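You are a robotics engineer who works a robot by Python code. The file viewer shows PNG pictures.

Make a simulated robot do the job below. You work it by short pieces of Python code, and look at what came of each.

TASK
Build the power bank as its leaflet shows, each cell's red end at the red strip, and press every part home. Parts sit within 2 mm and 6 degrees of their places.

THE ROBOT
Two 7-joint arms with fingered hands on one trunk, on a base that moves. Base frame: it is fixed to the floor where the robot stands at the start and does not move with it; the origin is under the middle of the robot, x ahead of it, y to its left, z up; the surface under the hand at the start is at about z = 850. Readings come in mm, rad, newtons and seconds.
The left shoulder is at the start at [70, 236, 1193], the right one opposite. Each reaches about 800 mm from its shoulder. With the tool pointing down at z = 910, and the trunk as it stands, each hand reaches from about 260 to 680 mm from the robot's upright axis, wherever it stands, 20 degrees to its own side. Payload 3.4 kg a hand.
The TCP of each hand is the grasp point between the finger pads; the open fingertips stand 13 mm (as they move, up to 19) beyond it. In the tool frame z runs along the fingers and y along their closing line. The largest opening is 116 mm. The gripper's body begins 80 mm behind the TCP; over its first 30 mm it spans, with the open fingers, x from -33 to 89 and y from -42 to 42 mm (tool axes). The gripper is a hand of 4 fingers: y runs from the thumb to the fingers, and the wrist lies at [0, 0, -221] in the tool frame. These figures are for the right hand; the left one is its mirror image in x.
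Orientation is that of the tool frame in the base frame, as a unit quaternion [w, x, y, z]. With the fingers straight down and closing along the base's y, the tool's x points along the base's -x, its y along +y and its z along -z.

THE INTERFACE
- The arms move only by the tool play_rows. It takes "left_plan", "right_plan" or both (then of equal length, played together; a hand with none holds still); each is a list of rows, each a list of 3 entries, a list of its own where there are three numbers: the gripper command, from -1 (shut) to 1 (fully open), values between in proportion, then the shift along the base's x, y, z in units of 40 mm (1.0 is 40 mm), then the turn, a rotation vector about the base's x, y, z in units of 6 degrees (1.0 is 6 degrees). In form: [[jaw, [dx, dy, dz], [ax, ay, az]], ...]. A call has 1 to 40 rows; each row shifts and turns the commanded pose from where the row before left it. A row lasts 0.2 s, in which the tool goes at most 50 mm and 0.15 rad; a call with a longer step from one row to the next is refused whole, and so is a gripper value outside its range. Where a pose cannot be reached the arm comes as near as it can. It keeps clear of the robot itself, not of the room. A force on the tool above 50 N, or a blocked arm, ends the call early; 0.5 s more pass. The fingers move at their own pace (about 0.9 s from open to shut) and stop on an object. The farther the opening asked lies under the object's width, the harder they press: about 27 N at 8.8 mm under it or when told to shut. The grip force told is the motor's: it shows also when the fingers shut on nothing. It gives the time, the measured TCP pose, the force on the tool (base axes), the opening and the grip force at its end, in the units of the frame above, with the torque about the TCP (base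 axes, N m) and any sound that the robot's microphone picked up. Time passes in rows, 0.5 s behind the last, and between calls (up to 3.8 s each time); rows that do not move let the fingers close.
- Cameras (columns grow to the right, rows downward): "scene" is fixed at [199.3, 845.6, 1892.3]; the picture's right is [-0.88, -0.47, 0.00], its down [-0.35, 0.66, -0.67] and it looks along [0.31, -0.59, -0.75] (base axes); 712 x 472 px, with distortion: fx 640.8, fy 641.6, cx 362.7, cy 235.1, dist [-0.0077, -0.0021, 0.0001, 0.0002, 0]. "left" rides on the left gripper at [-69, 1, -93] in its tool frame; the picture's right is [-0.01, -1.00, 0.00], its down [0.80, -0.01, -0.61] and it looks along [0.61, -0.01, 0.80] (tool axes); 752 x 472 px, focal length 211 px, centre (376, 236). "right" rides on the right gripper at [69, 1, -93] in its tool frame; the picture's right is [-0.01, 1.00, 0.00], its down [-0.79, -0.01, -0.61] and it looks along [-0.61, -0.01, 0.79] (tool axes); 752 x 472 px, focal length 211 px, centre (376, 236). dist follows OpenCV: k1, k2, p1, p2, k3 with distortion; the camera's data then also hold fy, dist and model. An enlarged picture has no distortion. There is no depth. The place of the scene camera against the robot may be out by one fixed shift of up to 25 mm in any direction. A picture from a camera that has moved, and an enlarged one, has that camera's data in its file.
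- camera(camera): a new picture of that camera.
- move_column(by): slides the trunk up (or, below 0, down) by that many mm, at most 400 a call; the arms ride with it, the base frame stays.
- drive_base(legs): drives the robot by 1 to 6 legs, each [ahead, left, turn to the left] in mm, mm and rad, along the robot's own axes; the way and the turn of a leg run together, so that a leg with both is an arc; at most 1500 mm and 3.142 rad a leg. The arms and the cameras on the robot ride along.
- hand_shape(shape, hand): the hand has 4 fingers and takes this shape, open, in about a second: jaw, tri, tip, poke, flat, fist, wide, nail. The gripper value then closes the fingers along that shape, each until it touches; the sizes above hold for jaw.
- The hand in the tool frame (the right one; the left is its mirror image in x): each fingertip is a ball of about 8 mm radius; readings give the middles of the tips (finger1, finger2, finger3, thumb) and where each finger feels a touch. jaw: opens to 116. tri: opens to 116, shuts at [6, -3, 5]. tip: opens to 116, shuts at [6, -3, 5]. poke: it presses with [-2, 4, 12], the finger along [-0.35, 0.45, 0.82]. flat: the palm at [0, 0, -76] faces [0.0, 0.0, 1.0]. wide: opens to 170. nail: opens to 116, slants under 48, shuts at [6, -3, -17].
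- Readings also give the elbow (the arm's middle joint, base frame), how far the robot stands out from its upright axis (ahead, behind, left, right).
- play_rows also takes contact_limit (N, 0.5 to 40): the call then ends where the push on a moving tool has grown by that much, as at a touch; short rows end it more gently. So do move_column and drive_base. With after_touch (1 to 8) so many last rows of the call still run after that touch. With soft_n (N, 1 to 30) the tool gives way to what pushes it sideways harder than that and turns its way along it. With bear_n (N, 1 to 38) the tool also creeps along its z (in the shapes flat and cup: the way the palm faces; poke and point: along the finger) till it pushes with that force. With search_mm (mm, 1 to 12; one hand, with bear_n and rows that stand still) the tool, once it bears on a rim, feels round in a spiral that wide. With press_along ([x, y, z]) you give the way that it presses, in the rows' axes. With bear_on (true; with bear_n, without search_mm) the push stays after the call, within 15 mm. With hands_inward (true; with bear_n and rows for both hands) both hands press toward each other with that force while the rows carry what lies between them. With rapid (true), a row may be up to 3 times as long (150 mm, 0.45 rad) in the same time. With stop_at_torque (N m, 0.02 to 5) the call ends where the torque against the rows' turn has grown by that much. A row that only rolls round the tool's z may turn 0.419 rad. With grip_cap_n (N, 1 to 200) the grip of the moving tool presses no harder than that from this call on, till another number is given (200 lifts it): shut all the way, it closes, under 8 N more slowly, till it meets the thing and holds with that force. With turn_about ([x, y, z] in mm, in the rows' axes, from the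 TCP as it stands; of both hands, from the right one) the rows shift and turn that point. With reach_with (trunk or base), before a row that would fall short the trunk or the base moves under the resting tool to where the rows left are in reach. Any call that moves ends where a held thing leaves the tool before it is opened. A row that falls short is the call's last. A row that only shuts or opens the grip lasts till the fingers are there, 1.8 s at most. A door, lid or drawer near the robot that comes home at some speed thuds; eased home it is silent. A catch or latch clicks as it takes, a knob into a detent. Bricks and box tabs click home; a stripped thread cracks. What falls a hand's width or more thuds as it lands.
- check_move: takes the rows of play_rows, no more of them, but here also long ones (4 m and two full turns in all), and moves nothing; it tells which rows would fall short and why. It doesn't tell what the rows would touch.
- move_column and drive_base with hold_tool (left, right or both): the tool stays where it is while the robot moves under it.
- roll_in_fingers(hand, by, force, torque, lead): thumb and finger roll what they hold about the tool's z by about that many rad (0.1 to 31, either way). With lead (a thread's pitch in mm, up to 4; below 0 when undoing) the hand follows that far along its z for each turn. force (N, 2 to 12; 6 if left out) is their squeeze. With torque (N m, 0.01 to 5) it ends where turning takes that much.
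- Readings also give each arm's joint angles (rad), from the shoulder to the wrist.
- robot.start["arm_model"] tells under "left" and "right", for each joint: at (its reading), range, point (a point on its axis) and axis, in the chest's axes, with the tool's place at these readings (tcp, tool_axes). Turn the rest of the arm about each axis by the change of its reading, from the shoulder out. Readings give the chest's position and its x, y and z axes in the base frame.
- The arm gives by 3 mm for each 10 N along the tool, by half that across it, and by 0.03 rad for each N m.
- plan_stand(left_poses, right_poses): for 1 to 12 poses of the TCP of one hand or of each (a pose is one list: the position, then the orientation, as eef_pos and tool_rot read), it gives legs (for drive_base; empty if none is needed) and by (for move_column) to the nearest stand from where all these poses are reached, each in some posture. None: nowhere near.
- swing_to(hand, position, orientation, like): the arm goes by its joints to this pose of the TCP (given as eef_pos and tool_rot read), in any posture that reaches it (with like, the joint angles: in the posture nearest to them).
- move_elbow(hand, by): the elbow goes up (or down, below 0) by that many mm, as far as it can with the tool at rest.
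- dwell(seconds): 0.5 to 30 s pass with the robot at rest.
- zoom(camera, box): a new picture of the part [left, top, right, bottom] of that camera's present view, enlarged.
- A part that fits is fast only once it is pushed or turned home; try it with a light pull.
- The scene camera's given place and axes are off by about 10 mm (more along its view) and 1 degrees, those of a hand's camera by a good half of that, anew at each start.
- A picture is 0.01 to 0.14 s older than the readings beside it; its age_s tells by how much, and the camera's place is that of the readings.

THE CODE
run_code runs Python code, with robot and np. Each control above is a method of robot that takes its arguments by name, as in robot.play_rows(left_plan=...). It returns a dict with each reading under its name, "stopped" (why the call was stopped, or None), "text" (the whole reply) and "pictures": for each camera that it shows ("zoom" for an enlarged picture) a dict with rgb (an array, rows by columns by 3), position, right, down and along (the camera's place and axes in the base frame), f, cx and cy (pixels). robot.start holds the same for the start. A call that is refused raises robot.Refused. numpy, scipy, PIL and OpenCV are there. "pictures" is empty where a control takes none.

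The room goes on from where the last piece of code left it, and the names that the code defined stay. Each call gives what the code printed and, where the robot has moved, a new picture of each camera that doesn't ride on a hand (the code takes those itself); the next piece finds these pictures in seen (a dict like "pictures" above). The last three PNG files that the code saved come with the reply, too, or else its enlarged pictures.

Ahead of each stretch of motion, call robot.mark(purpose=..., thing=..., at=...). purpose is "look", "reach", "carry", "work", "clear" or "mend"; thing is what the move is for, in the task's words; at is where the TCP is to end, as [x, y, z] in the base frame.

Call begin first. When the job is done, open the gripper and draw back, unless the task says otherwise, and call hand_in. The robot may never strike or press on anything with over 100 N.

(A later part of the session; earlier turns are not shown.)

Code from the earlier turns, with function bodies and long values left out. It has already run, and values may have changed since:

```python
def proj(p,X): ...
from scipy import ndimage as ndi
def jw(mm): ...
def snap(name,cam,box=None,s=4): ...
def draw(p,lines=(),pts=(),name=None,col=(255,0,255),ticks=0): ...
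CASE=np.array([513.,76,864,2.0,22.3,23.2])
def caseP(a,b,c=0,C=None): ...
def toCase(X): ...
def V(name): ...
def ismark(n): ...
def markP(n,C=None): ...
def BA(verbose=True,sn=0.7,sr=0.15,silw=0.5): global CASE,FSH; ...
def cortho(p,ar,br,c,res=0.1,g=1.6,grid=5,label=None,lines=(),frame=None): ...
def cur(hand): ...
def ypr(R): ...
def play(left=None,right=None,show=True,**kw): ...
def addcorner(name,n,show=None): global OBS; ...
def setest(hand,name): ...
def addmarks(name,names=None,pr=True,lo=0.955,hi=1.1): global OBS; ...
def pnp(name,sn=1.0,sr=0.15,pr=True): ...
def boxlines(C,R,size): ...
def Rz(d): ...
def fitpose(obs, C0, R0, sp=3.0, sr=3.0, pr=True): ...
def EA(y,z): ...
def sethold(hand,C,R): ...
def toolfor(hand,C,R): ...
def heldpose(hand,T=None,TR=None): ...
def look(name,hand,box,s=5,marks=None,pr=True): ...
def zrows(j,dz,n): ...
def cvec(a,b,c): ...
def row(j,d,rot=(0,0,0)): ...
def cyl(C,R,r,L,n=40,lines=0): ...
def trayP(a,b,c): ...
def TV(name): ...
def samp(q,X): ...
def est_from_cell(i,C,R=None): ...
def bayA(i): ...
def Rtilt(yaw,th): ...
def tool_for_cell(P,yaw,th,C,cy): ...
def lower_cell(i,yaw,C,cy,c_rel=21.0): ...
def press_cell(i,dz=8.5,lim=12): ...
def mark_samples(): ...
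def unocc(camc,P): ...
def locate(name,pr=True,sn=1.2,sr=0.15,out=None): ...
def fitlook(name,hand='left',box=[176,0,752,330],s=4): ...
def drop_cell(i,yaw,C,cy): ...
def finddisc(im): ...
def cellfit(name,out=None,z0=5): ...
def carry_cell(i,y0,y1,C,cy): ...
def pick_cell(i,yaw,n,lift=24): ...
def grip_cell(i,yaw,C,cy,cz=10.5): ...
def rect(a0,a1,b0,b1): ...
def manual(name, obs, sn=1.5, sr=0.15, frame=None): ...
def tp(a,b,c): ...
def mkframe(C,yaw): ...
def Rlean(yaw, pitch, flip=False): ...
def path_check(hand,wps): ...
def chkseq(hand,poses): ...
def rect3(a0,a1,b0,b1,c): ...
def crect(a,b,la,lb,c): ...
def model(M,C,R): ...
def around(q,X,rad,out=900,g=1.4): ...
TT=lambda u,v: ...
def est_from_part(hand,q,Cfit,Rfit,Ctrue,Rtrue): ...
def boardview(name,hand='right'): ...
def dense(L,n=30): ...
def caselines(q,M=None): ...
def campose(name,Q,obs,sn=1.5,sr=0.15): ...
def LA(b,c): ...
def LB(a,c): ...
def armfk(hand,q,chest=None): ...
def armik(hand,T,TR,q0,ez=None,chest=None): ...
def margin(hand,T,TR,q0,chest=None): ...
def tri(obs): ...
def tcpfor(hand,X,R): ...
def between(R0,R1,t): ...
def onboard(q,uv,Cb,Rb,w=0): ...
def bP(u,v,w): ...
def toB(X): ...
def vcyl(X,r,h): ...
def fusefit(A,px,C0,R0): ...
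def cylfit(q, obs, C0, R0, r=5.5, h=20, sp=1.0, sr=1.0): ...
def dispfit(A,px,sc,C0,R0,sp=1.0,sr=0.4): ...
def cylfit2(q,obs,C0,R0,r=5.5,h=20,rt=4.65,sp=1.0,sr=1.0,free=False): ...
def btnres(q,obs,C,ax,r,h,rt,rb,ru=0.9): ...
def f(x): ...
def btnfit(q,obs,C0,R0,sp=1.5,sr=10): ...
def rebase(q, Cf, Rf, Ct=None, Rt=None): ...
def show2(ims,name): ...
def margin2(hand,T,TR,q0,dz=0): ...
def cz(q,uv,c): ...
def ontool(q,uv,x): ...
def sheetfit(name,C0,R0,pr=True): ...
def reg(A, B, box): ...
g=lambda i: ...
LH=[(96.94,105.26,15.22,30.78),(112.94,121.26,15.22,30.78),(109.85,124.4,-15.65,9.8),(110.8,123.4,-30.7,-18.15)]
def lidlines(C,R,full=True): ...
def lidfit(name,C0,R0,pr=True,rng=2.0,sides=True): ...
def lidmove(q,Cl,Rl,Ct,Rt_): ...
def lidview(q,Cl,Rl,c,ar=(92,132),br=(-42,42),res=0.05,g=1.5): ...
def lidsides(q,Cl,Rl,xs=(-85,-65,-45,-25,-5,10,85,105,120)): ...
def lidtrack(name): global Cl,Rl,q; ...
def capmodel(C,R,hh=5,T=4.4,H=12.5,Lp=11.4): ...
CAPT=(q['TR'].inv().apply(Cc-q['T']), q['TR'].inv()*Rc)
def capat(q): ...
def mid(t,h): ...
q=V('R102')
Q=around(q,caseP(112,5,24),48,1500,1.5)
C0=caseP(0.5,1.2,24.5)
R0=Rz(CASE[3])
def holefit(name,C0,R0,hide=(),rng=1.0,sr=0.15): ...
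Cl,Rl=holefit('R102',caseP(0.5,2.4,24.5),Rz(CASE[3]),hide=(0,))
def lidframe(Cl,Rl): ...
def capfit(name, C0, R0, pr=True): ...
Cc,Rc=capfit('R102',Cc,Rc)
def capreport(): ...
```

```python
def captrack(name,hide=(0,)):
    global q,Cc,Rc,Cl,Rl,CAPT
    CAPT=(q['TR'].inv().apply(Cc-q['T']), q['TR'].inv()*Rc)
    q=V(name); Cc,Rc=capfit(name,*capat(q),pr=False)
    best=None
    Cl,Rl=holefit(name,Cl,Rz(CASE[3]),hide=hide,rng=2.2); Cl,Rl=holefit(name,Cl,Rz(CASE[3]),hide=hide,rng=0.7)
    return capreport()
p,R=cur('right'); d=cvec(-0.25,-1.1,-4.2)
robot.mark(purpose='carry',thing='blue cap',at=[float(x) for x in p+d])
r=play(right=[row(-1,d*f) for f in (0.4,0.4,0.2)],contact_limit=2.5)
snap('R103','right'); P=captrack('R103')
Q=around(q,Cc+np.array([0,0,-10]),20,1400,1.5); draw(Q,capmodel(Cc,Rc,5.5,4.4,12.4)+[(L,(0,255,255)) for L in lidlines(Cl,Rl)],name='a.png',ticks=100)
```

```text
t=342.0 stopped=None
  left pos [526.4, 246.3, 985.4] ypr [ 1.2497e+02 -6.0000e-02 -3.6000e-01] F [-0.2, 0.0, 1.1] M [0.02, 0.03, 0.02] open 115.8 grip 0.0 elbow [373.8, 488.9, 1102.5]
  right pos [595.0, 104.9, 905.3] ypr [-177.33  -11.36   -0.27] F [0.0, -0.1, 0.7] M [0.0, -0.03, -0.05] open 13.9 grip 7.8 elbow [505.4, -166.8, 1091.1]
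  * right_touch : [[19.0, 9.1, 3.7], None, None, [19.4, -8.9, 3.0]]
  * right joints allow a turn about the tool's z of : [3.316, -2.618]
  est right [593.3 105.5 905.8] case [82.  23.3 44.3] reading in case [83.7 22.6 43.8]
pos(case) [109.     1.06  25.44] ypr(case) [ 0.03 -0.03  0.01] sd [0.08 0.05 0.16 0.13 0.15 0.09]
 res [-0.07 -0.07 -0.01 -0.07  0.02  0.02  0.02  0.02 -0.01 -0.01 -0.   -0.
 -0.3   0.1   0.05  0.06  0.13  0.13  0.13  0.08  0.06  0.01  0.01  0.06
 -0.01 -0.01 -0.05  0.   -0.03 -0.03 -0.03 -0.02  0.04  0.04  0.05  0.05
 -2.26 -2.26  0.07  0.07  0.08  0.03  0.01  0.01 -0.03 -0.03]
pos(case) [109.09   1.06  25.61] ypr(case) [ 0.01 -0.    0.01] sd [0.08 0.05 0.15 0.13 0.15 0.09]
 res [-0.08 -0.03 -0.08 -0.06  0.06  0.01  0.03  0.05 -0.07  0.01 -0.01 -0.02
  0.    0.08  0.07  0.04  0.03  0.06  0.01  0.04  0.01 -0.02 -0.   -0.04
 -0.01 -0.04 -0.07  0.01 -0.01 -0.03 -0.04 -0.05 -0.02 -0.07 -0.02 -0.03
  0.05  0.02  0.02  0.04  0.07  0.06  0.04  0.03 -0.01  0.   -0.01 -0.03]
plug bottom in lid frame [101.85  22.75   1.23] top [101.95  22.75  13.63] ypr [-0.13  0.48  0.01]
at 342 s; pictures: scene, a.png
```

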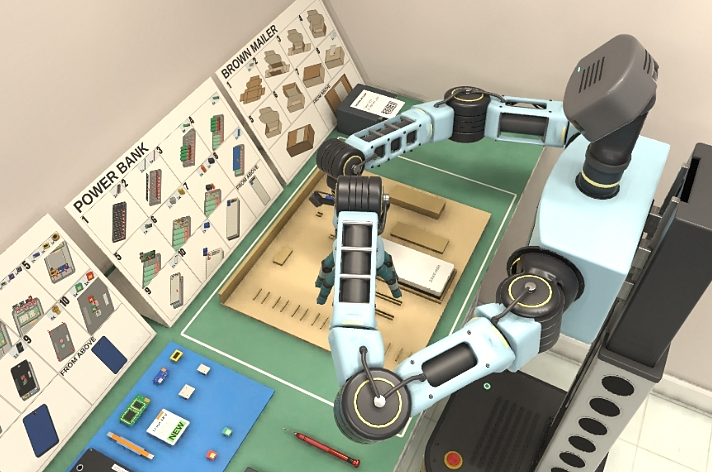

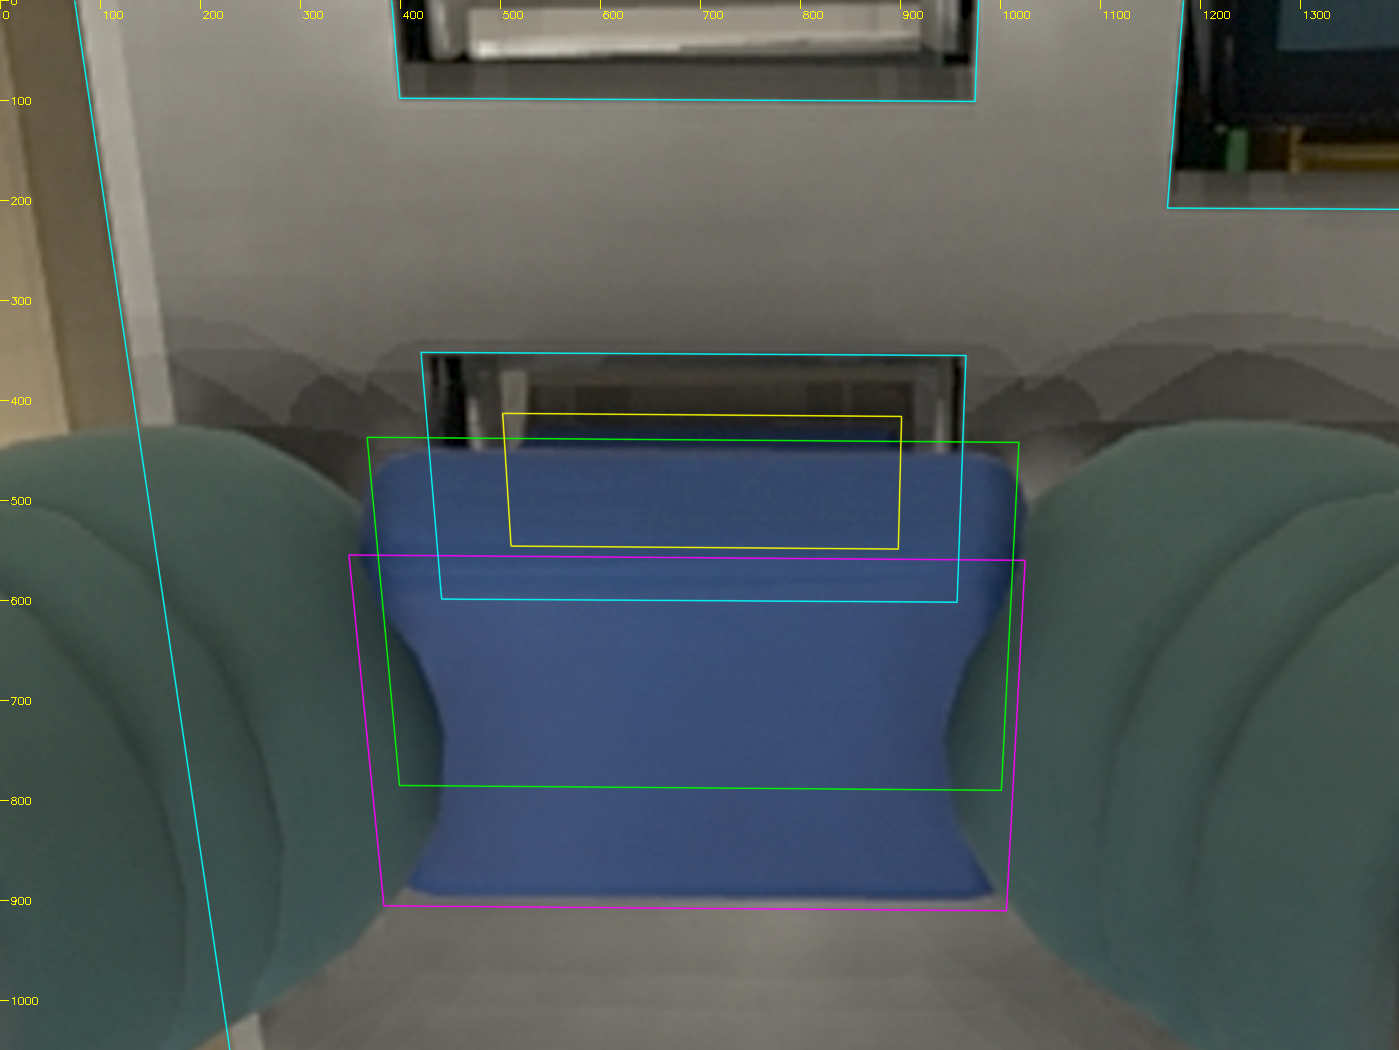

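```python
p,R=cur('right')
dyaw=0.9; comp=(q['T']-Cc); comp=Rz(dyaw).apply(comp)-comp
d=cvec(-0.7,-0.1,-1.3)+comp
robot.mark(purpose='carry',thing='blue cap',at=[float(x) for x in p+d+np.array([0,0,-1.5])])
r=play(right=[row(-1,d*0.6,(0,0,dyaw*0.6)),row(-1,d*0.4,(0,0,dyaw*0.4))],contact_limit=2.5)
snap('R104','right'); P=captrack('R104')
Q=around(q,Cc+np.array([0,0,-10]),20,1400,1.7); draw(Q,capmodel(Cc,Rc,5.5,4.4,12.4)+[(L,(0,255,255)) for L in lidlines(Cl,Rl)],name='a.png',ticks=100)
```

```text
t=342.8 stopped=None
  left pos [526.4, 246.4, 985.3] ypr [ 1.2497e+02 -6.0000e-02 -3.6000e-01] F [-0.2, -0.7, -0.6] M [-0.02, 0.0, -0.03] open 115.8 grip 0.1 elbow [373.8, 488.9, 1102.5]
  right pos [593.6, 105.6, 904.6] ypr [-176.5   -11.24   -0.46] F [0.2, -0.2, -0.7] M [0.01, -0.01, 0.01] open 13.9 grip 7.9 elbow [503.5, -171.1, 1091.5]
  * right_touch : [[19.7, 9.5, 4.3], None, None, [19.6, -9.0, 4.3]]
  * right joints allow a turn about the tool's z of : [3.316, -2.618]
  est right [592.6 105.1 904.5] case [81.3 22.9 43. ] reading in case [82.3 23.4 43.1]
pos(case) [109.83   1.7   24.53] ypr(case) [-0.02 -0.01  0.  ] sd [0.08 0.05 0.16 0.13 0.15 0.09]
 res [ 0.02 -0.1  -0.1  -0.1  -0.05  0.01  0.06  0.06  0.01 -0.04  0.01  0.01
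 -0.    0.1   0.05 -0.    0.03  2.3  -0.03  0.02  0.02  0.02 -0.01 -0.01
 -0.01 -0.01 -0.06 -0.07 -0.07 -0.02 -0.02 -0.02 -0.07 -0.07  0.    0.
  0.    0.    0.05  0.05  0.05  0.05 -0.02 -0.02 -0.02 -0.02]
pos(case) [109.81   1.72  24.53] ypr(case) [ 0.02 -0.01  0.  ] sd [0.08 0.05 0.15 0.13 0.15 0.09]
 res [-0.1  -0.1  -0.07 -0.08  0.04  0.04  0.02  0.04  0.01  0.04 -0.01  0.03
 -0.25  0.09  0.04  0.06  0.08  0.03  0.01  0.05  0.05 -0.04  0.02  0.
 -0.03 -0.05 -0.03 -0.01 -0.04 -0.05 -0.05  0.   -0.06  0.01 -0.05 -0.04
  0.06  0.06  0.01  0.03  0.04  0.08  0.04  0.09 -0.01  0.04 -0.01 -0.04]
plug bottom in lid frame [ 1.0097e+02  2.3340e+01 -1.0000e-01] top [101.18  23.34  12.3 ] ypr [1.12 0.95 0.03]
at 343 s; pictures: scene, a.png
```

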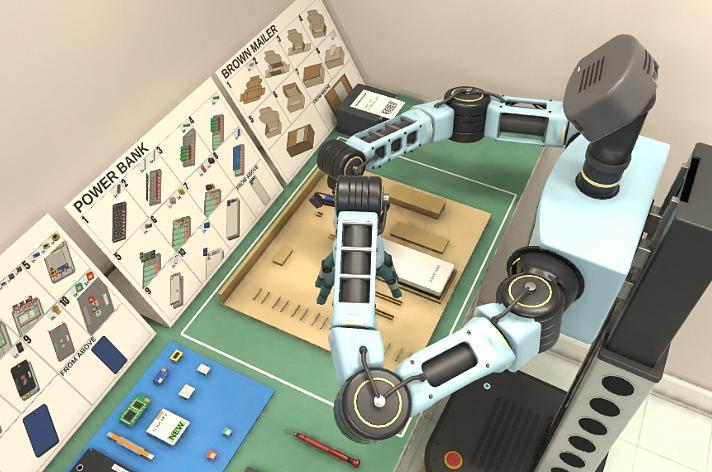

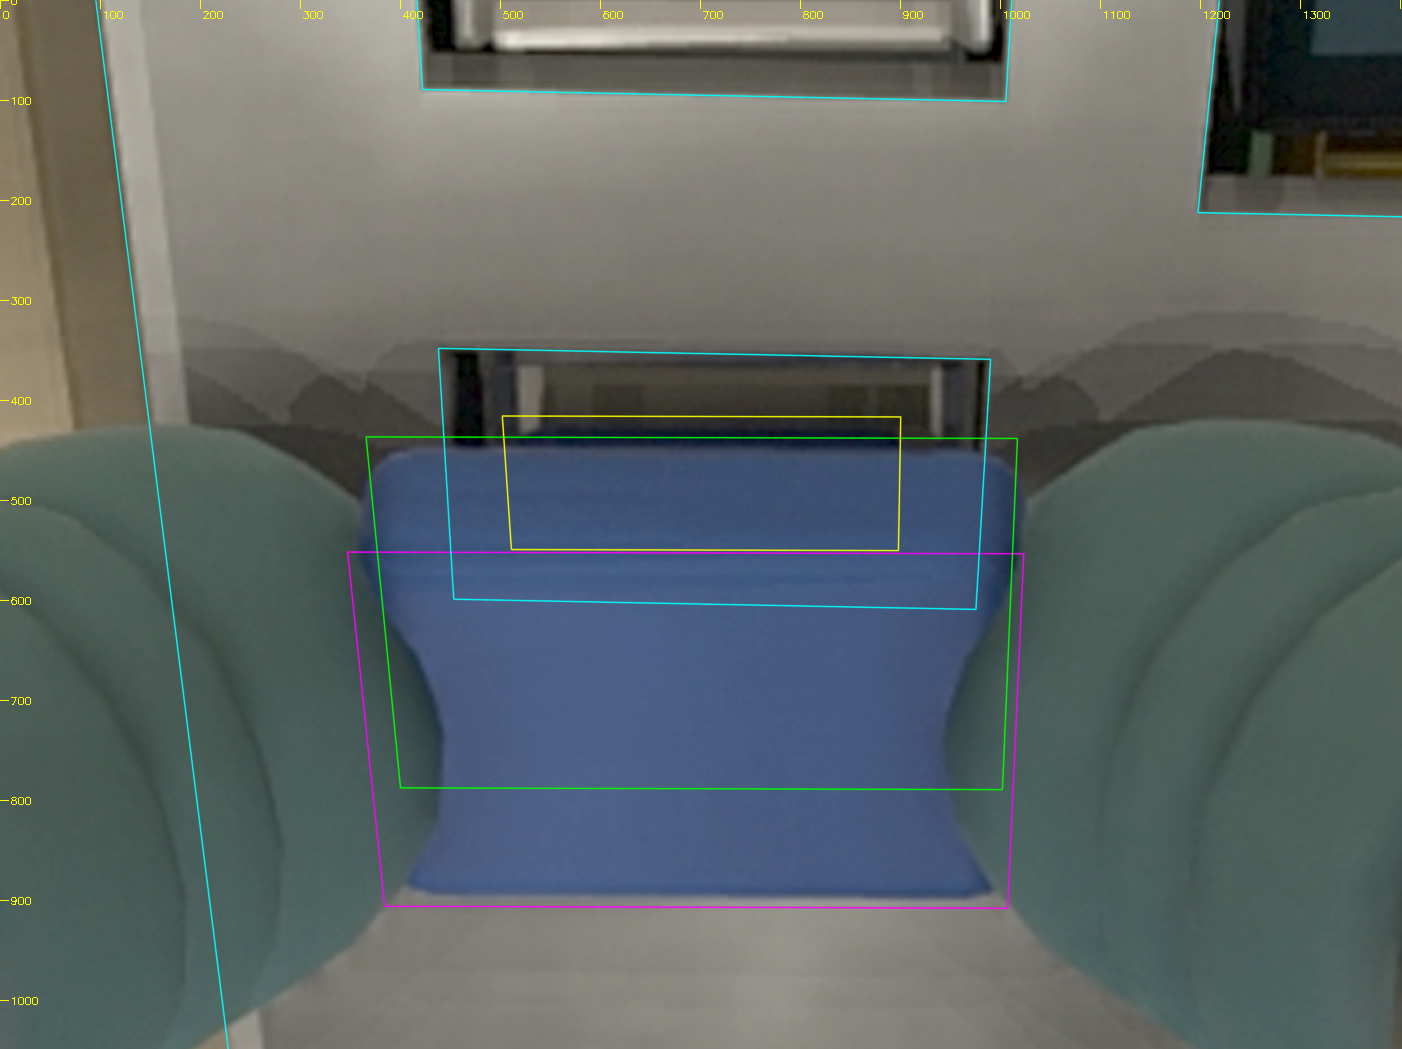

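```python
p,R=cur('right')
d=cvec(0.1,-0.65,-0.3)
robot.mark(purpose='carry',thing='blue cap',at=[float(x) for x in p+d+np.array([0,0,-1.8])])
r=play(right=[row(-1,d)]+zrows(-1,-3.0,6),contact_limit=2.0)
snap('R105','right'); P=captrack('R105')
Q=around(q,Cc+np.array([0,0,-10]),20,1400,1.7); draw(Q,capmodel(Cc,Rc,5.5,4.4,12.4)+[(L,(0,255,255)) for L in lidlines(Cl,Rl)],name='a.png',ticks=100)
```

```text
t=344.3 stopped=stopped in row 5 (right hand): the force on the tool changed by as much as was asked; the commanded pose now lies on the row's line, as far along as the tool got
  left pos [526.5, 246.3, 985.3] ypr [ 1.2497e+02 -6.0000e-02 -3.6000e-01] F [0.0, 0.4, 0.2] M [0.01, -0.02, -0.03] open 115.8 grip 0.0 elbow [373.8, 488.9, 1102.5]
  right pos [593.7, 105.4, 904.3] ypr [-176.5   -11.24   -0.46] F [0.9, -0.1, 0.2] M [0.01, 0.04, -0.03] open 13.9 grip 8.2 elbow [503.5, -171.1, 1091.5]
  * right_touch : [[19.0, 8.4, 3.4], None, None, [19.3, -10.1, 3.7]]
  * right joints allow a turn about the tool's z of : [3.316, -2.618]
  * stopped in row 5 (right hand) : the force on the tool changed by as much as was asked; the commanded pose now lies on the row's line, as far along as the tool got
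  est right [593.7 105.4 904.3] case [82.4 23.2 42.8] reading in case [82.4 23.2 42.8]
pos(case) [109.71   1.66  24.52] ypr(case) [ 0.01 -0.02 -0.01] sd [0.08 0.05 0.15 0.13 0.15 0.09]
 res [-0.07 -0.07 -0.07 -0.12  0.04  0.04  0.04  0.05 -0.06 -0.01 -0.06 -0.01
  0.04  0.09  0.04 -0.01  0.03  0.03  0.03  0.03 -0.01 -0.01 -0.01 -0.01
 -0.01  0.04 -0.01  0.04 -0.01 -0.06 -0.06 -0.06 -0.02 -0.02 -0.02 -0.02
  0.03  0.03  0.03  0.03  0.04  0.04  0.04  0.04 -0.06 -0.01 -0.01 -0.01]
pos(case) [109.74   1.67  24.58] ypr(case) [ 0.01 -0.01 -0.01] sd [0.08 0.05 0.15 0.13 0.15 0.09]
 res [-0.11 -0.11 -0.07 -0.09  0.05  0.05  0.05  0.05 -0.04 -0.01 -0.06 -0.03
  0.03  0.08  0.01  0.01  0.05  0.    0.07  0.04  0.04 -0.04  0.01 -0.
  0.    0.02  0.02  0.02 -0.01 -0.01 -0.03 -0.02  0.   -0.03 -0.03 -0.02
  0.03  0.03 -0.01  0.02  0.07  0.03 -0.02  0.04 -0.05  0.   -0.05 -0.01]
plug bottom in lid frame [101.04  23.17  -0.4 ] top [101.38  23.19  12.  ] ypr [ 0.85  1.54 -0.08]
at 344 s; pictures: scene, a.png
```

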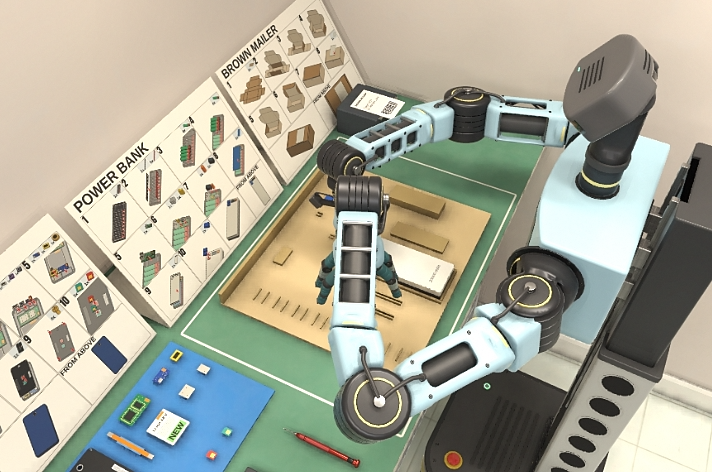

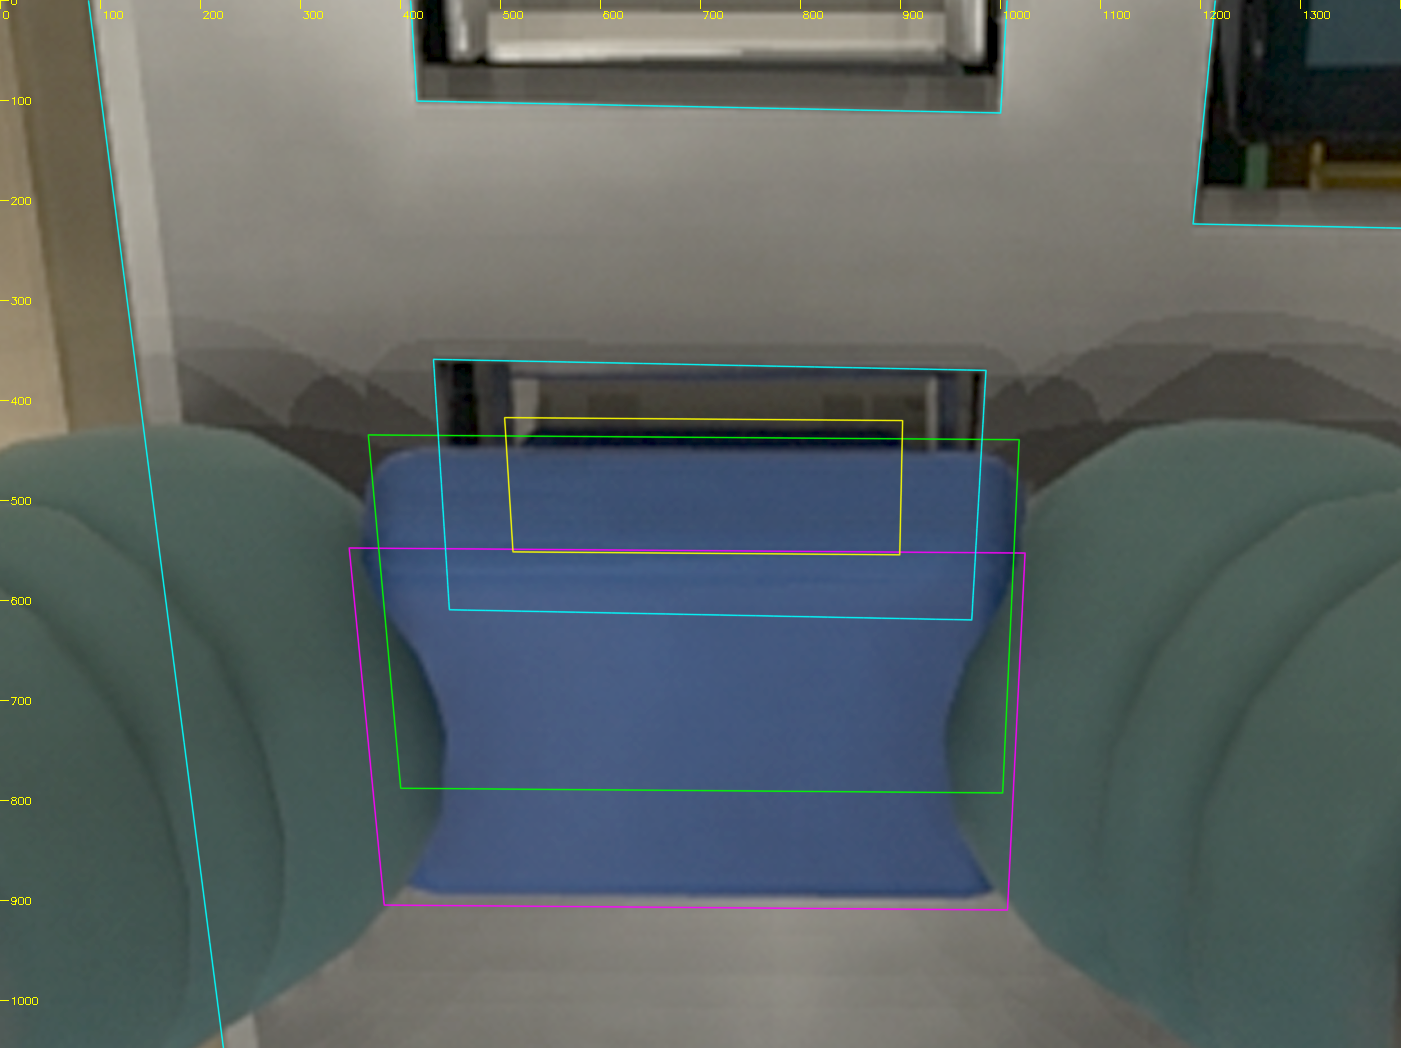

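```python
p,R=cur('right')
d=cvec(0.1,-0.75,0.0)
robot.mark(purpose='carry',thing='blue cap',at=[float(x) for x in p+d])
r=play(right=[row(-1,d*0.7+[0,0,0.3]),row(-1,d*0.3+[0,0,-0.1])])
snap('R106','right'); snap('L106','left'); P=captrack('R106')
Q=around(q,Cc+np.array([0,0,-10]),20,1400,1.7); draw(Q,capmodel(Cc,Rc,5.5,4.4,12.4)+[(L,(0,255,255)) for L in lidlines(Cl,Rl)],name='a.png',ticks=100)
Q2=around(V('L106'),Cc+np.array([0,0,-8]),26,1000,1.5); draw(Q2,name='b.png',ticks=100)
```

```text
t=344.9 stopped=None
  left pos [526.5, 246.3, 985.3] ypr [ 1.2497e+02 -6.0000e-02 -3.6000e-01] F [-0.2, 0.0, 0.2] M [-0.02, 0.02, -0.02] open 115.8 grip 0.0 elbow [373.8, 488.9, 1102.5]
  right pos [593.3, 103.6, 903.8] ypr [-176.5   -11.12   -0.46] F [0.4, -0.3, -0.1] M [0.01, 0.01, -0.02] open 13.9 grip 7.7 elbow [503.8, -167.8, 1088.3]
  * right_touch : [[18.8, 8.9, 3.8], None, None, [18.9, -10.0, 4.7]]
  * right joints allow a turn about the tool's z of : [3.316, -2.618]
  est right [593.8 104.7 904.5] case [82.5 22.4 43. ] reading in case [81.9 21.4 42.3]
pos(case) [108.38   1.11  24.  ] ypr(case) [ 0.09 -0.02  0.05] sd [0.08 0.05 0.15 0.14 0.15 0.1 ]
 res [-0.06 -0.05 -0.11 -0.1   0.02  0.02  0.03 -0.02  0.01  0.02 -0.03 -0.02
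 -0.3   0.06  0.07  0.02  0.02  0.07  0.02  0.03  0.03  0.03  0.04  0.04
 -0.01  0.   -0.04  0.02 -0.03 -0.02 -0.06  0.   -0.04 -0.04 -0.04 -0.03
  0.03  0.04  0.04  0.04  0.06  0.07  0.07  0.08 -0.02 -0.01 -0.01 -0.  ]
pos(case) [108.41   1.13  24.06] ypr(case) [ 0.08 -0.01  0.04] sd [0.08 0.05 0.15 0.14 0.15 0.09]
 res [-0.07 -0.13 -0.1  -0.09  0.02  0.04  0.04  0.06 -0.03  0.   -0.05 -0.03
  0.01  0.03  0.06 -0.01  0.02  0.08  0.08  0.07  0.05 -0.   -0.01  0.01
 -0.04 -0.05 -0.04  0.04 -0.01 -0.03 -0.04 -0.05 -0.05 -0.06 -0.03 -0.02
  0.01  0.04 -0.    0.03  0.04  0.09  0.04  0.1  -0.04  0.    0.04 -0.01]
plug bottom in lid frame [101.02  22.04  -0.3 ] top [101.1   22.02  12.1 ] ypr [0.72 0.34 0.06]
at 345 s; pictures: scene, a.png, b.png
```

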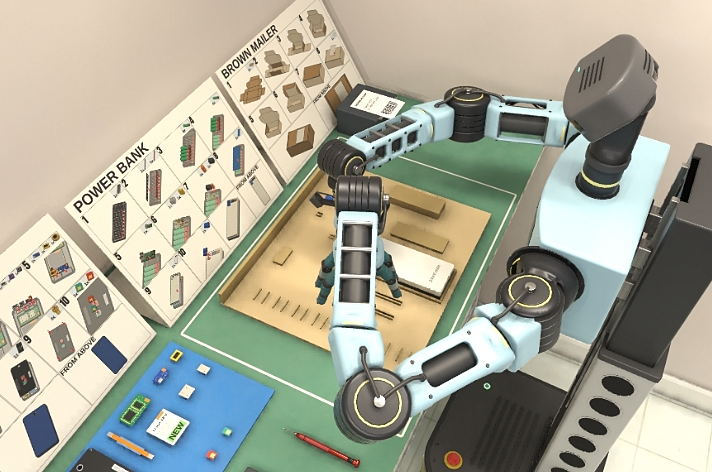

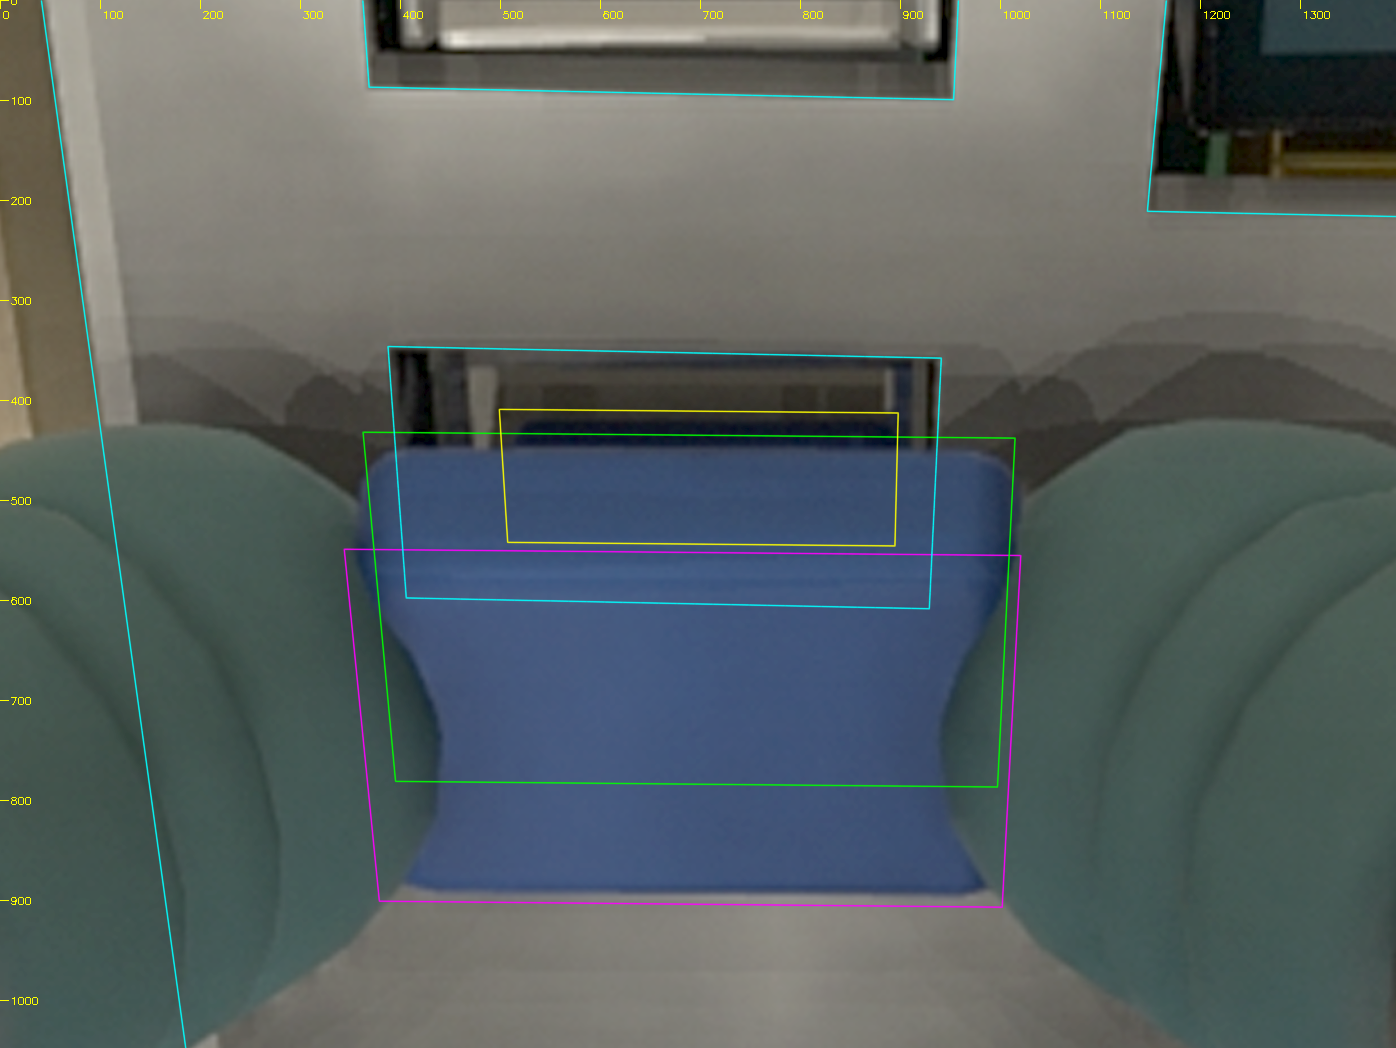

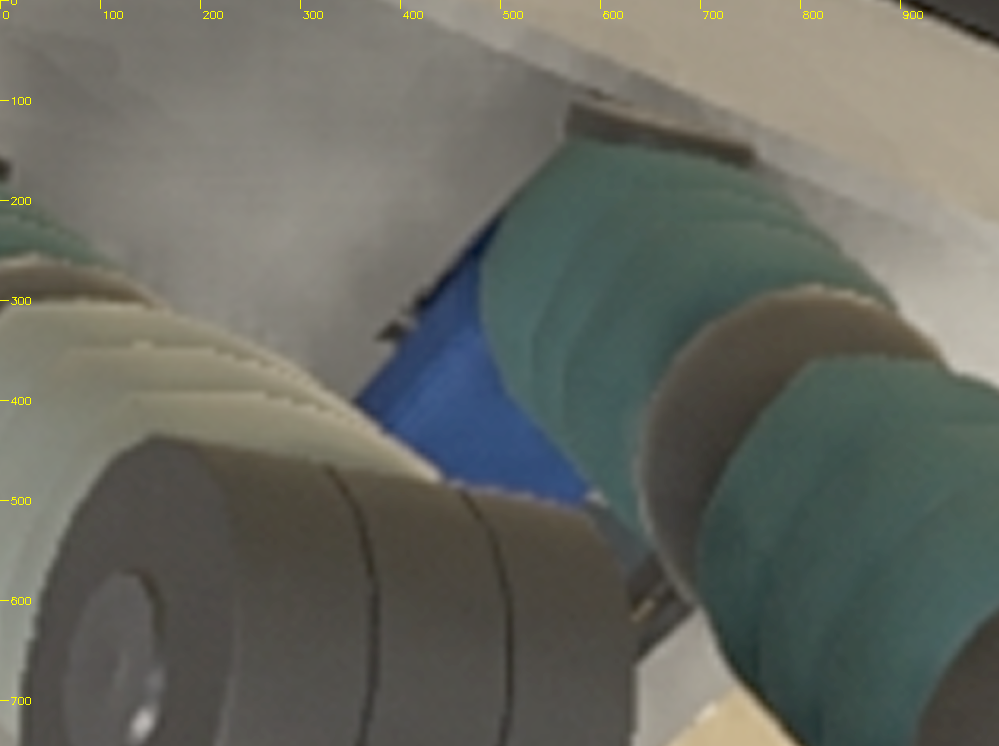

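```python
p,R=cur('right')
d=cvec(0.05,0.45,-0.1)
robot.mark(purpose='carry',thing='blue cap',at=[float(x) for x in p+d])
r=play(right=[row(-1,d)])
snap('R107','right'); P=captrack('R107')
Q=around(q,Cc+np.array([0,0,-10]),20,1400,1.7); draw(Q,capmodel(Cc,Rc,5.5,4.4,12.4)+[(L,(0,255,255)) for L in lidlines(Cl,Rl)],name='a.png',ticks=100)
```

```text
t=345.4 stopped=None
  left pos [526.4, 246.3, 985.4] ypr [ 1.2497e+02 -6.0000e-02 -3.6000e-01] F [-0.7, -0.4, -0.3] M [0.01, -0.03, -0.03] open 115.8 grip 0.1 elbow [373.8, 488.9, 1102.5]
  right pos [593.6, 103.9, 903.5] ypr [-176.5   -11.24   -0.46] F [0.7, 1.1, 0.6] M [0.04, 0.0, -0.02] open 13.9 grip 7.7 elbow [501.8, -170.6, 1091.1]
  * right_touch : [[19.0, 9.1, 4.8], None, None, [19.3, -9.3, 5.6]]
  * right joints allow a turn about the tool's z of : [3.316, -2.618]
  est right [593.9 105.1 904.4] case [82.6 22.9 42.9] reading in case [82.3 21.7 42. ]
pos(case) [108.43   1.16  23.99] ypr(case) [ 0.03 -0.03  0.02] sd [0.08 0.05 0.15 0.13 0.15 0.09]
 res [-0.09 -0.09 -0.04 -0.09  0.01  0.01  0.01  0.01 -0.08 -0.08  1.15 -0.08
 -0.03  0.02  0.03 -0.02  0.03  0.03  0.04  0.04  0.02  0.02  0.02  0.02
 -0.    0.    0.05  0.01 -0.04 -0.09 -0.09 -0.08 -0.06 -0.06 -0.01 -0.01
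  0.04  0.04  0.04  0.04  0.08  0.04  0.04  0.04 -0.   -0.    0.    0.  ]
pos(case) [108.43   1.16  24.04] ypr(case) [ 0.08 -0.01  0.04] sd [0.08 0.05 0.15 0.14 0.15 0.09]
 res [-0.08 -0.06 -0.03 -0.09  0.01  0.03  0.03  0.05 -0.06 -0.04 -0.01 -0.06
 -0.01  0.11  0.05 -0.01  0.04  0.01  0.03  0.06  0.05 -0.   -0.02 -0.01
  0.   -0.02  0.01  0.   -0.01 -0.03 -0.04 -0.05 -0.04 -0.05 -0.01 -0.01
  0.02  0.04  0.01  0.04  0.08  0.03  0.08  0.04 -0.03 -0.01  0.02 -0.02]
plug bottom in lid frame [101.07  22.27  -0.42] top [101.34  22.27  11.98] ypr [0.61 1.24 0.04]
at 346 s; pictures: scene, a.png
```

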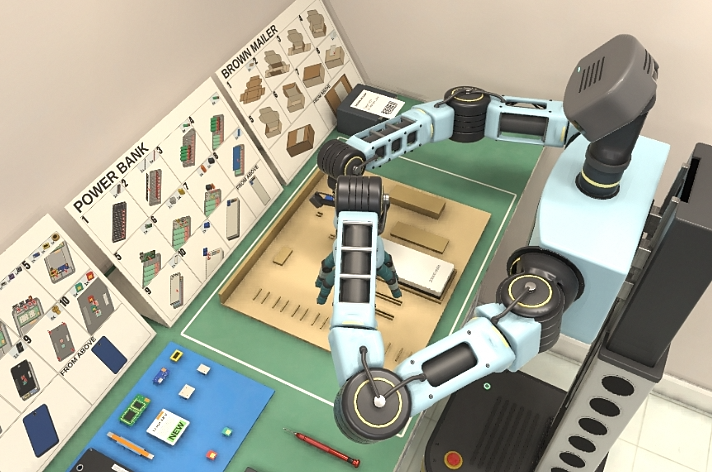

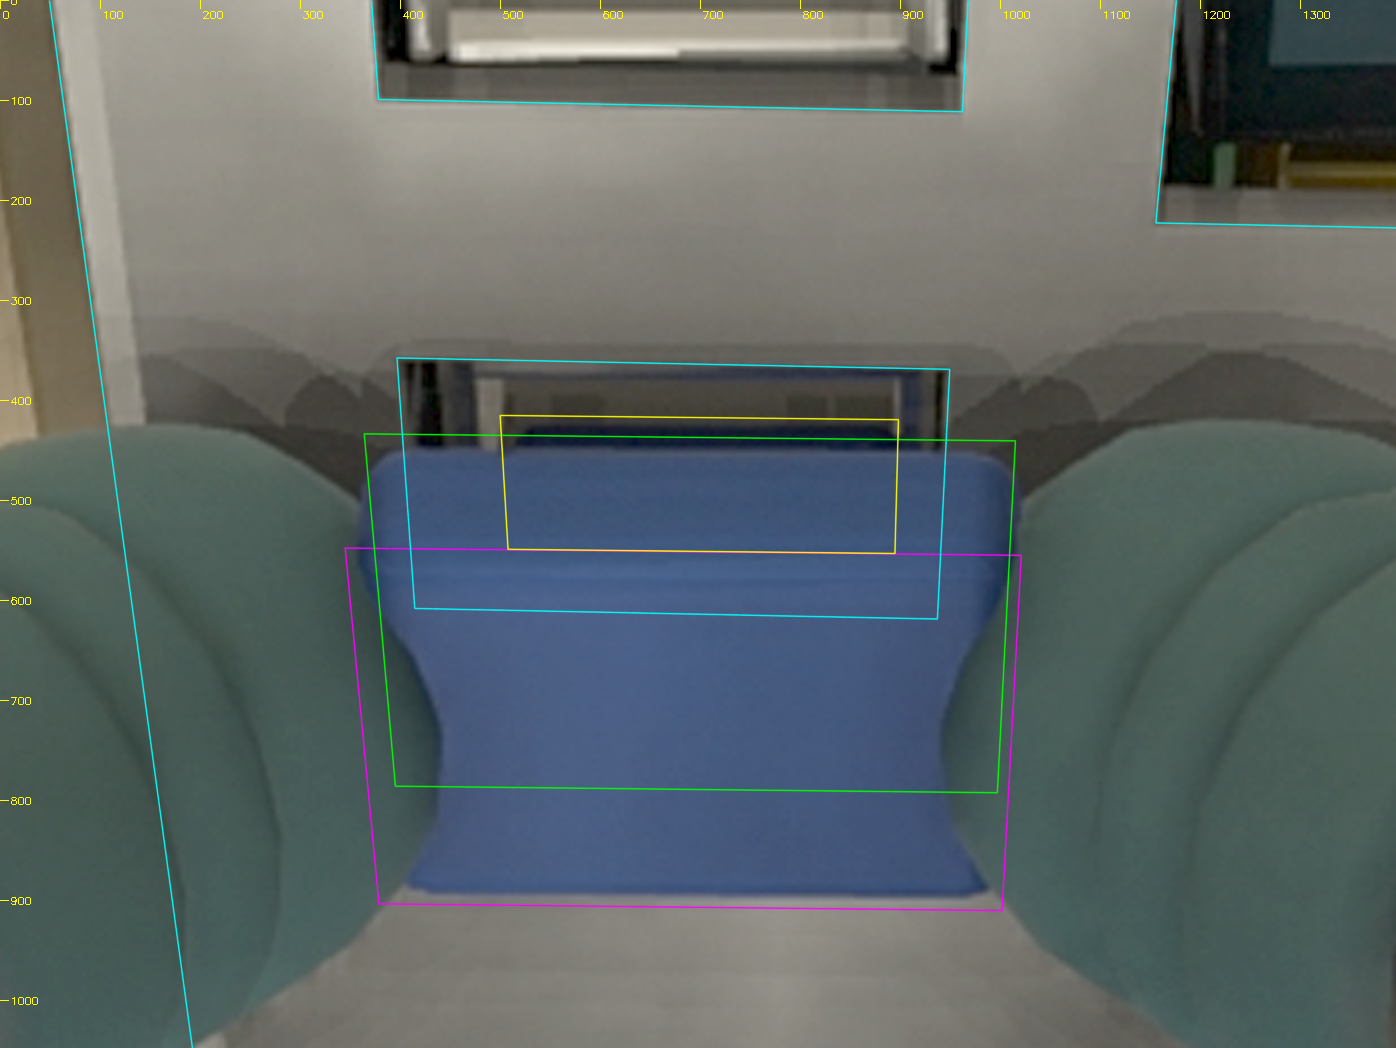

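```python
p,R=cur('right')
d=cvec(0.2,0.25,-0.2)
robot.mark(purpose='carry',thing='blue cap',at=[float(x) for x in p+d+np.array([0,0,-1])])
r=play(right=[row(-1,d),row(-1,[0,0,-0.6]),row(-1,[0,0,-0.6]),row(-1,[0,0,0]),row(-1,[0,0,0])])
snap('R108','right'); P=captrack('R108')
Q=around(q,Cc+np.array([0,0,-10]),20,1400,1.7); draw(Q,capmodel(Cc,Rc,5.5,4.4,12.4)+[(L,(0,255,255)) for L in lidlines(Cl,Rl)],name='a.png',ticks=100)
```

```text
t=346.6 stopped=None
  left pos [526.3, 246.2, 985.4] ypr [ 1.2497e+02 -6.0000e-02 -3.6000e-01] F [0.6, 1.0, -0.5] M [0.02, 0.02, 0.04] open 115.8 grip 0.1 elbow [373.8, 488.9, 1102.5]
  right pos [593.0, 104.1, 903.3] ypr [-176.62  -11.01   -0.44] F [0.7, -0.3, 4.7] M [-0.01, -0.12, -0.03] open 13.9 grip 7.9 elbow [501.8, -170.6, 1091.1]
  * left_mean force : [-0.05, -0.3, 0.23]
  * right_mean force : [1.64, -0.79, 3.81]
  * right_touch : [[21.0, 10.6, 5.8], None, None, [19.3, -11.2, 6.1]]
  * right joints allow a turn about the tool's z of : [3.316, -2.618]
  est right [594.1 105.4 903. ] case [82.8 23.1 41.5] reading in case [81.7 21.9 41.8]
pos(case) [109.23   1.57  24.57] ypr(case) [-0.03 -0.02 -0.02] sd [0.08 0.05 0.15 0.13 0.15 0.09]
 res [-0.02 -0.08 -0.08 -0.08  0.01  0.01  0.01  0.06 -0.02 -0.03  0.02 -0.03
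  0.03  0.08  0.03  0.03  0.07  0.06  0.   -0.   -0.   -0.    0.01  0.
  0.    0.09 -0.07 -0.07 -0.08 -0.03 -0.02 -0.02 -0.02 -0.02  0.05  0.05
  0.05 -0.01  0.06  0.06  0.06  0.01 -0.05 -0.01 -0.01 -0.06]
pos(case) [109.24   1.59  24.62] ypr(case) [-0.   -0.02 -0.01] sd [0.08 0.05 0.15 0.13 0.15 0.09]
 res [-0.11 -0.09 -0.07 -0.14  0.01  0.03  0.03  0.07  0.04 -0.01  0.02 -0.03
 -0.29  0.05  0.1   0.03  0.07  0.04  0.04  0.03  0.01  0.03  0.01  0.01
 -0.   -0.01  0.01  0.12 -0.03 -0.03 -0.03 -0.03 -0.04  0.02 -0.03 -0.03
  0.05 -0.02  0.02  0.05  0.06  0.01  0.06  0.01 -0.01 -0.03  0.   -0.05]
plug bottom in lid frame [101.06  22.41  -0.6 ] top [100.86  22.42  11.8 ] ypr [ 0.44 -0.94 -0.09]
at 347 s; pictures: scene, a.png
```

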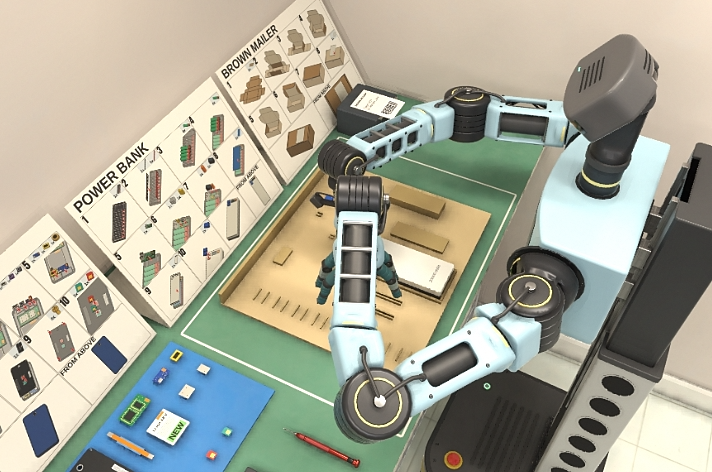

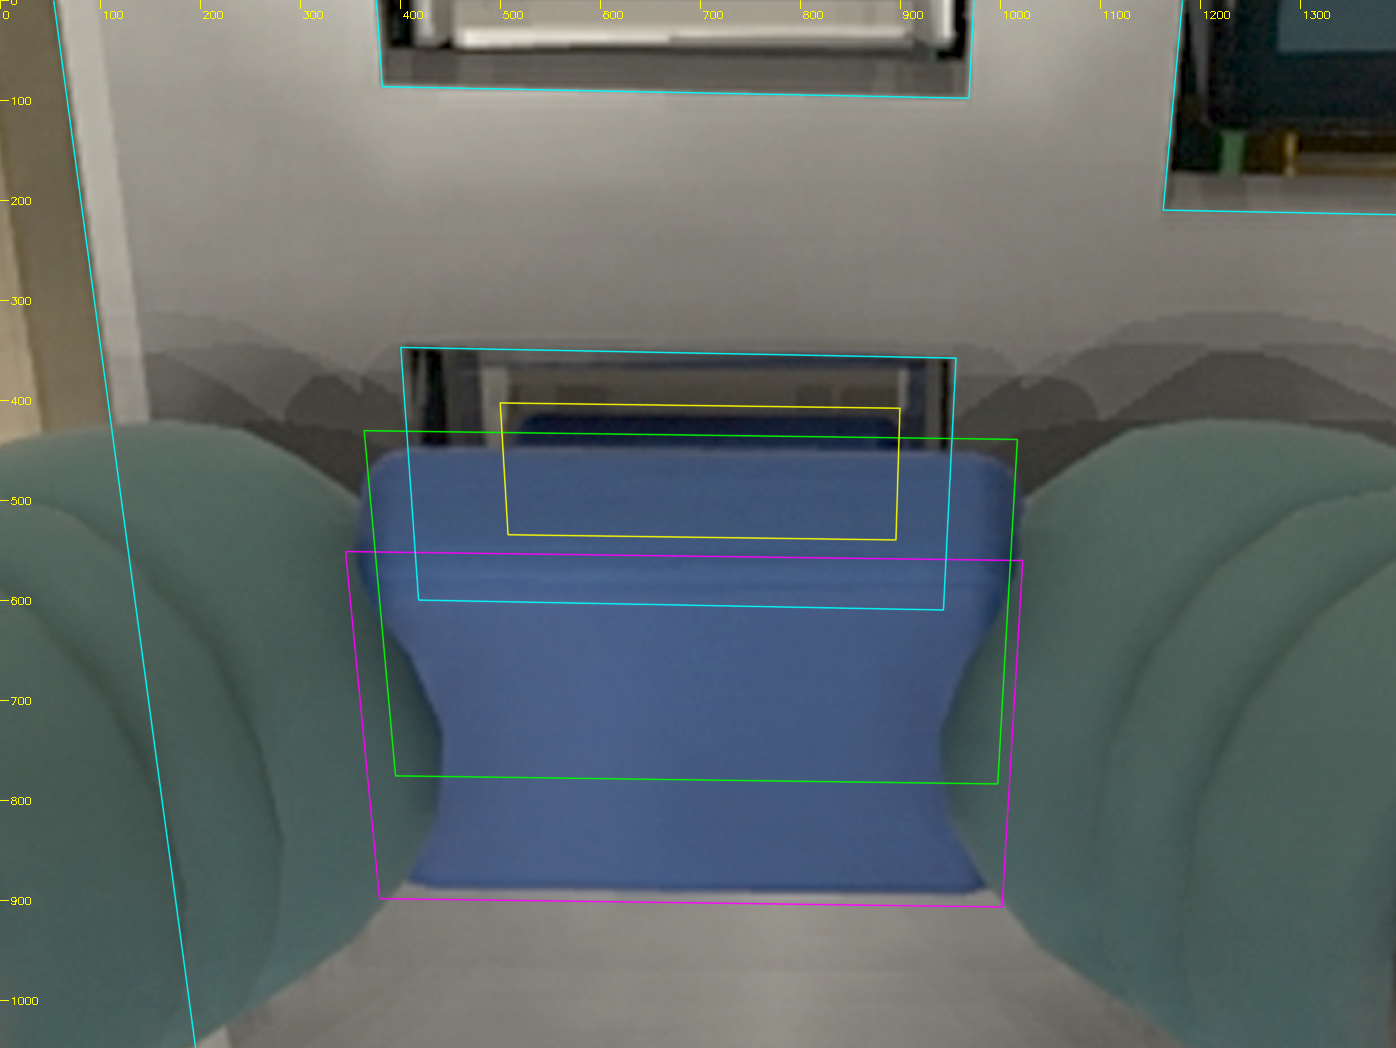

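```python
p,R=cur('right')
d=cvec(0.45,0.15,0)
robot.mark(purpose='carry',thing='blue cap',at=[float(x) for x in p+d+np.array([0,0,1.6])])
r=play(right=[row(-1,[0,0,1.7]),row(-1,d)])
snap('R109','right'); P=captrack('R109')
Q=around(q,Cc+np.array([0,0,-10]),20,1400,1.7); draw(Q,capmodel(Cc,Rc,5.5,4.4,12.4)+[(L,(0,255,255)) for L in lidlines(Cl,Rl)],name='a.png',ticks=100)
```

```text
t=347.1 stopped=None
  left pos [526.4, 246.3, 985.3] ypr [ 1.2497e+02 -6.0000e-02 -3.6000e-01] F [0.0, 0.4, 0.6] M [-0.03, 0.0, 0.0] open 115.8 grip 0.0 elbow [373.8, 488.9, 1102.5]
  right pos [593.1, 104.5, 904.0] ypr [-176.63  -11.01   -0.32] F [0.4, 0.0, 0.3] M [0.0, -0.02, 0.01] open 13.9 grip 8.5 elbow [503.2, -168.8, 1087.6]
  * right_touch : [[19.0, 8.7, 4.9], None, None, [19.0, -9.8, 4.3]]
  * right joints allow a turn about the tool's z of : [3.316, -2.618]
  est right [594.5 105.5 904.7] case [83.2 23.3 43.2] reading in case [81.8 22.3 42.5]
pos(case) [109.23   1.79  24.13] ypr(case) [ 0.09 -0.02  0.03] sd [0.08 0.05 0.15 0.14 0.15 0.1 ]
 res [-0.04 -0.09 -0.04 -0.09 -0.    0.    0.06  0.01  0.02 -0.02 -0.01 -0.01
 -0.24  0.07  0.07  0.03  0.04  0.05  0.03 -0.02  0.04 -0.01  0.01  0.02
 -0.02  0.04 -0.03 -0.07 -0.06 -0.05  0.01 -0.03  0.02 -0.03  0.05  0.01
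  0.01  0.02  0.08  0.09  0.04  0.05 -0.01 -0.    0.   -0.04]
pos(case) [109.23   1.79  24.15] ypr(case) [ 0.1  -0.02  0.04] sd [0.08 0.05 0.15 0.14 0.15 0.1 ]
 res [-0.05 -0.03 -0.1  -0.1   0.05  0.03  0.05 -0.01  0.01 -0.04 -0.01  0.03
 -0.26  0.06  0.02  0.03  0.03  0.09  0.07  0.03 -0.01  0.02 -0.01 -0.03
 -0.02 -0.03 -0.02 -0.01  0.   -0.02 -0.01 -0.03 -0.03 -0.05 -0.03 -0.04
  0.01  0.04  0.06  0.01  0.04  0.09  0.05  0.1  -0.05 -0.01  0.03 -0.01]
plug bottom in lid frame [101.03  22.78  -0.5 ] top [101.06  22.8   11.9 ] ypr [ 0.73  0.15 -0.13]
at 347 s; pictures: scene, a.png
```

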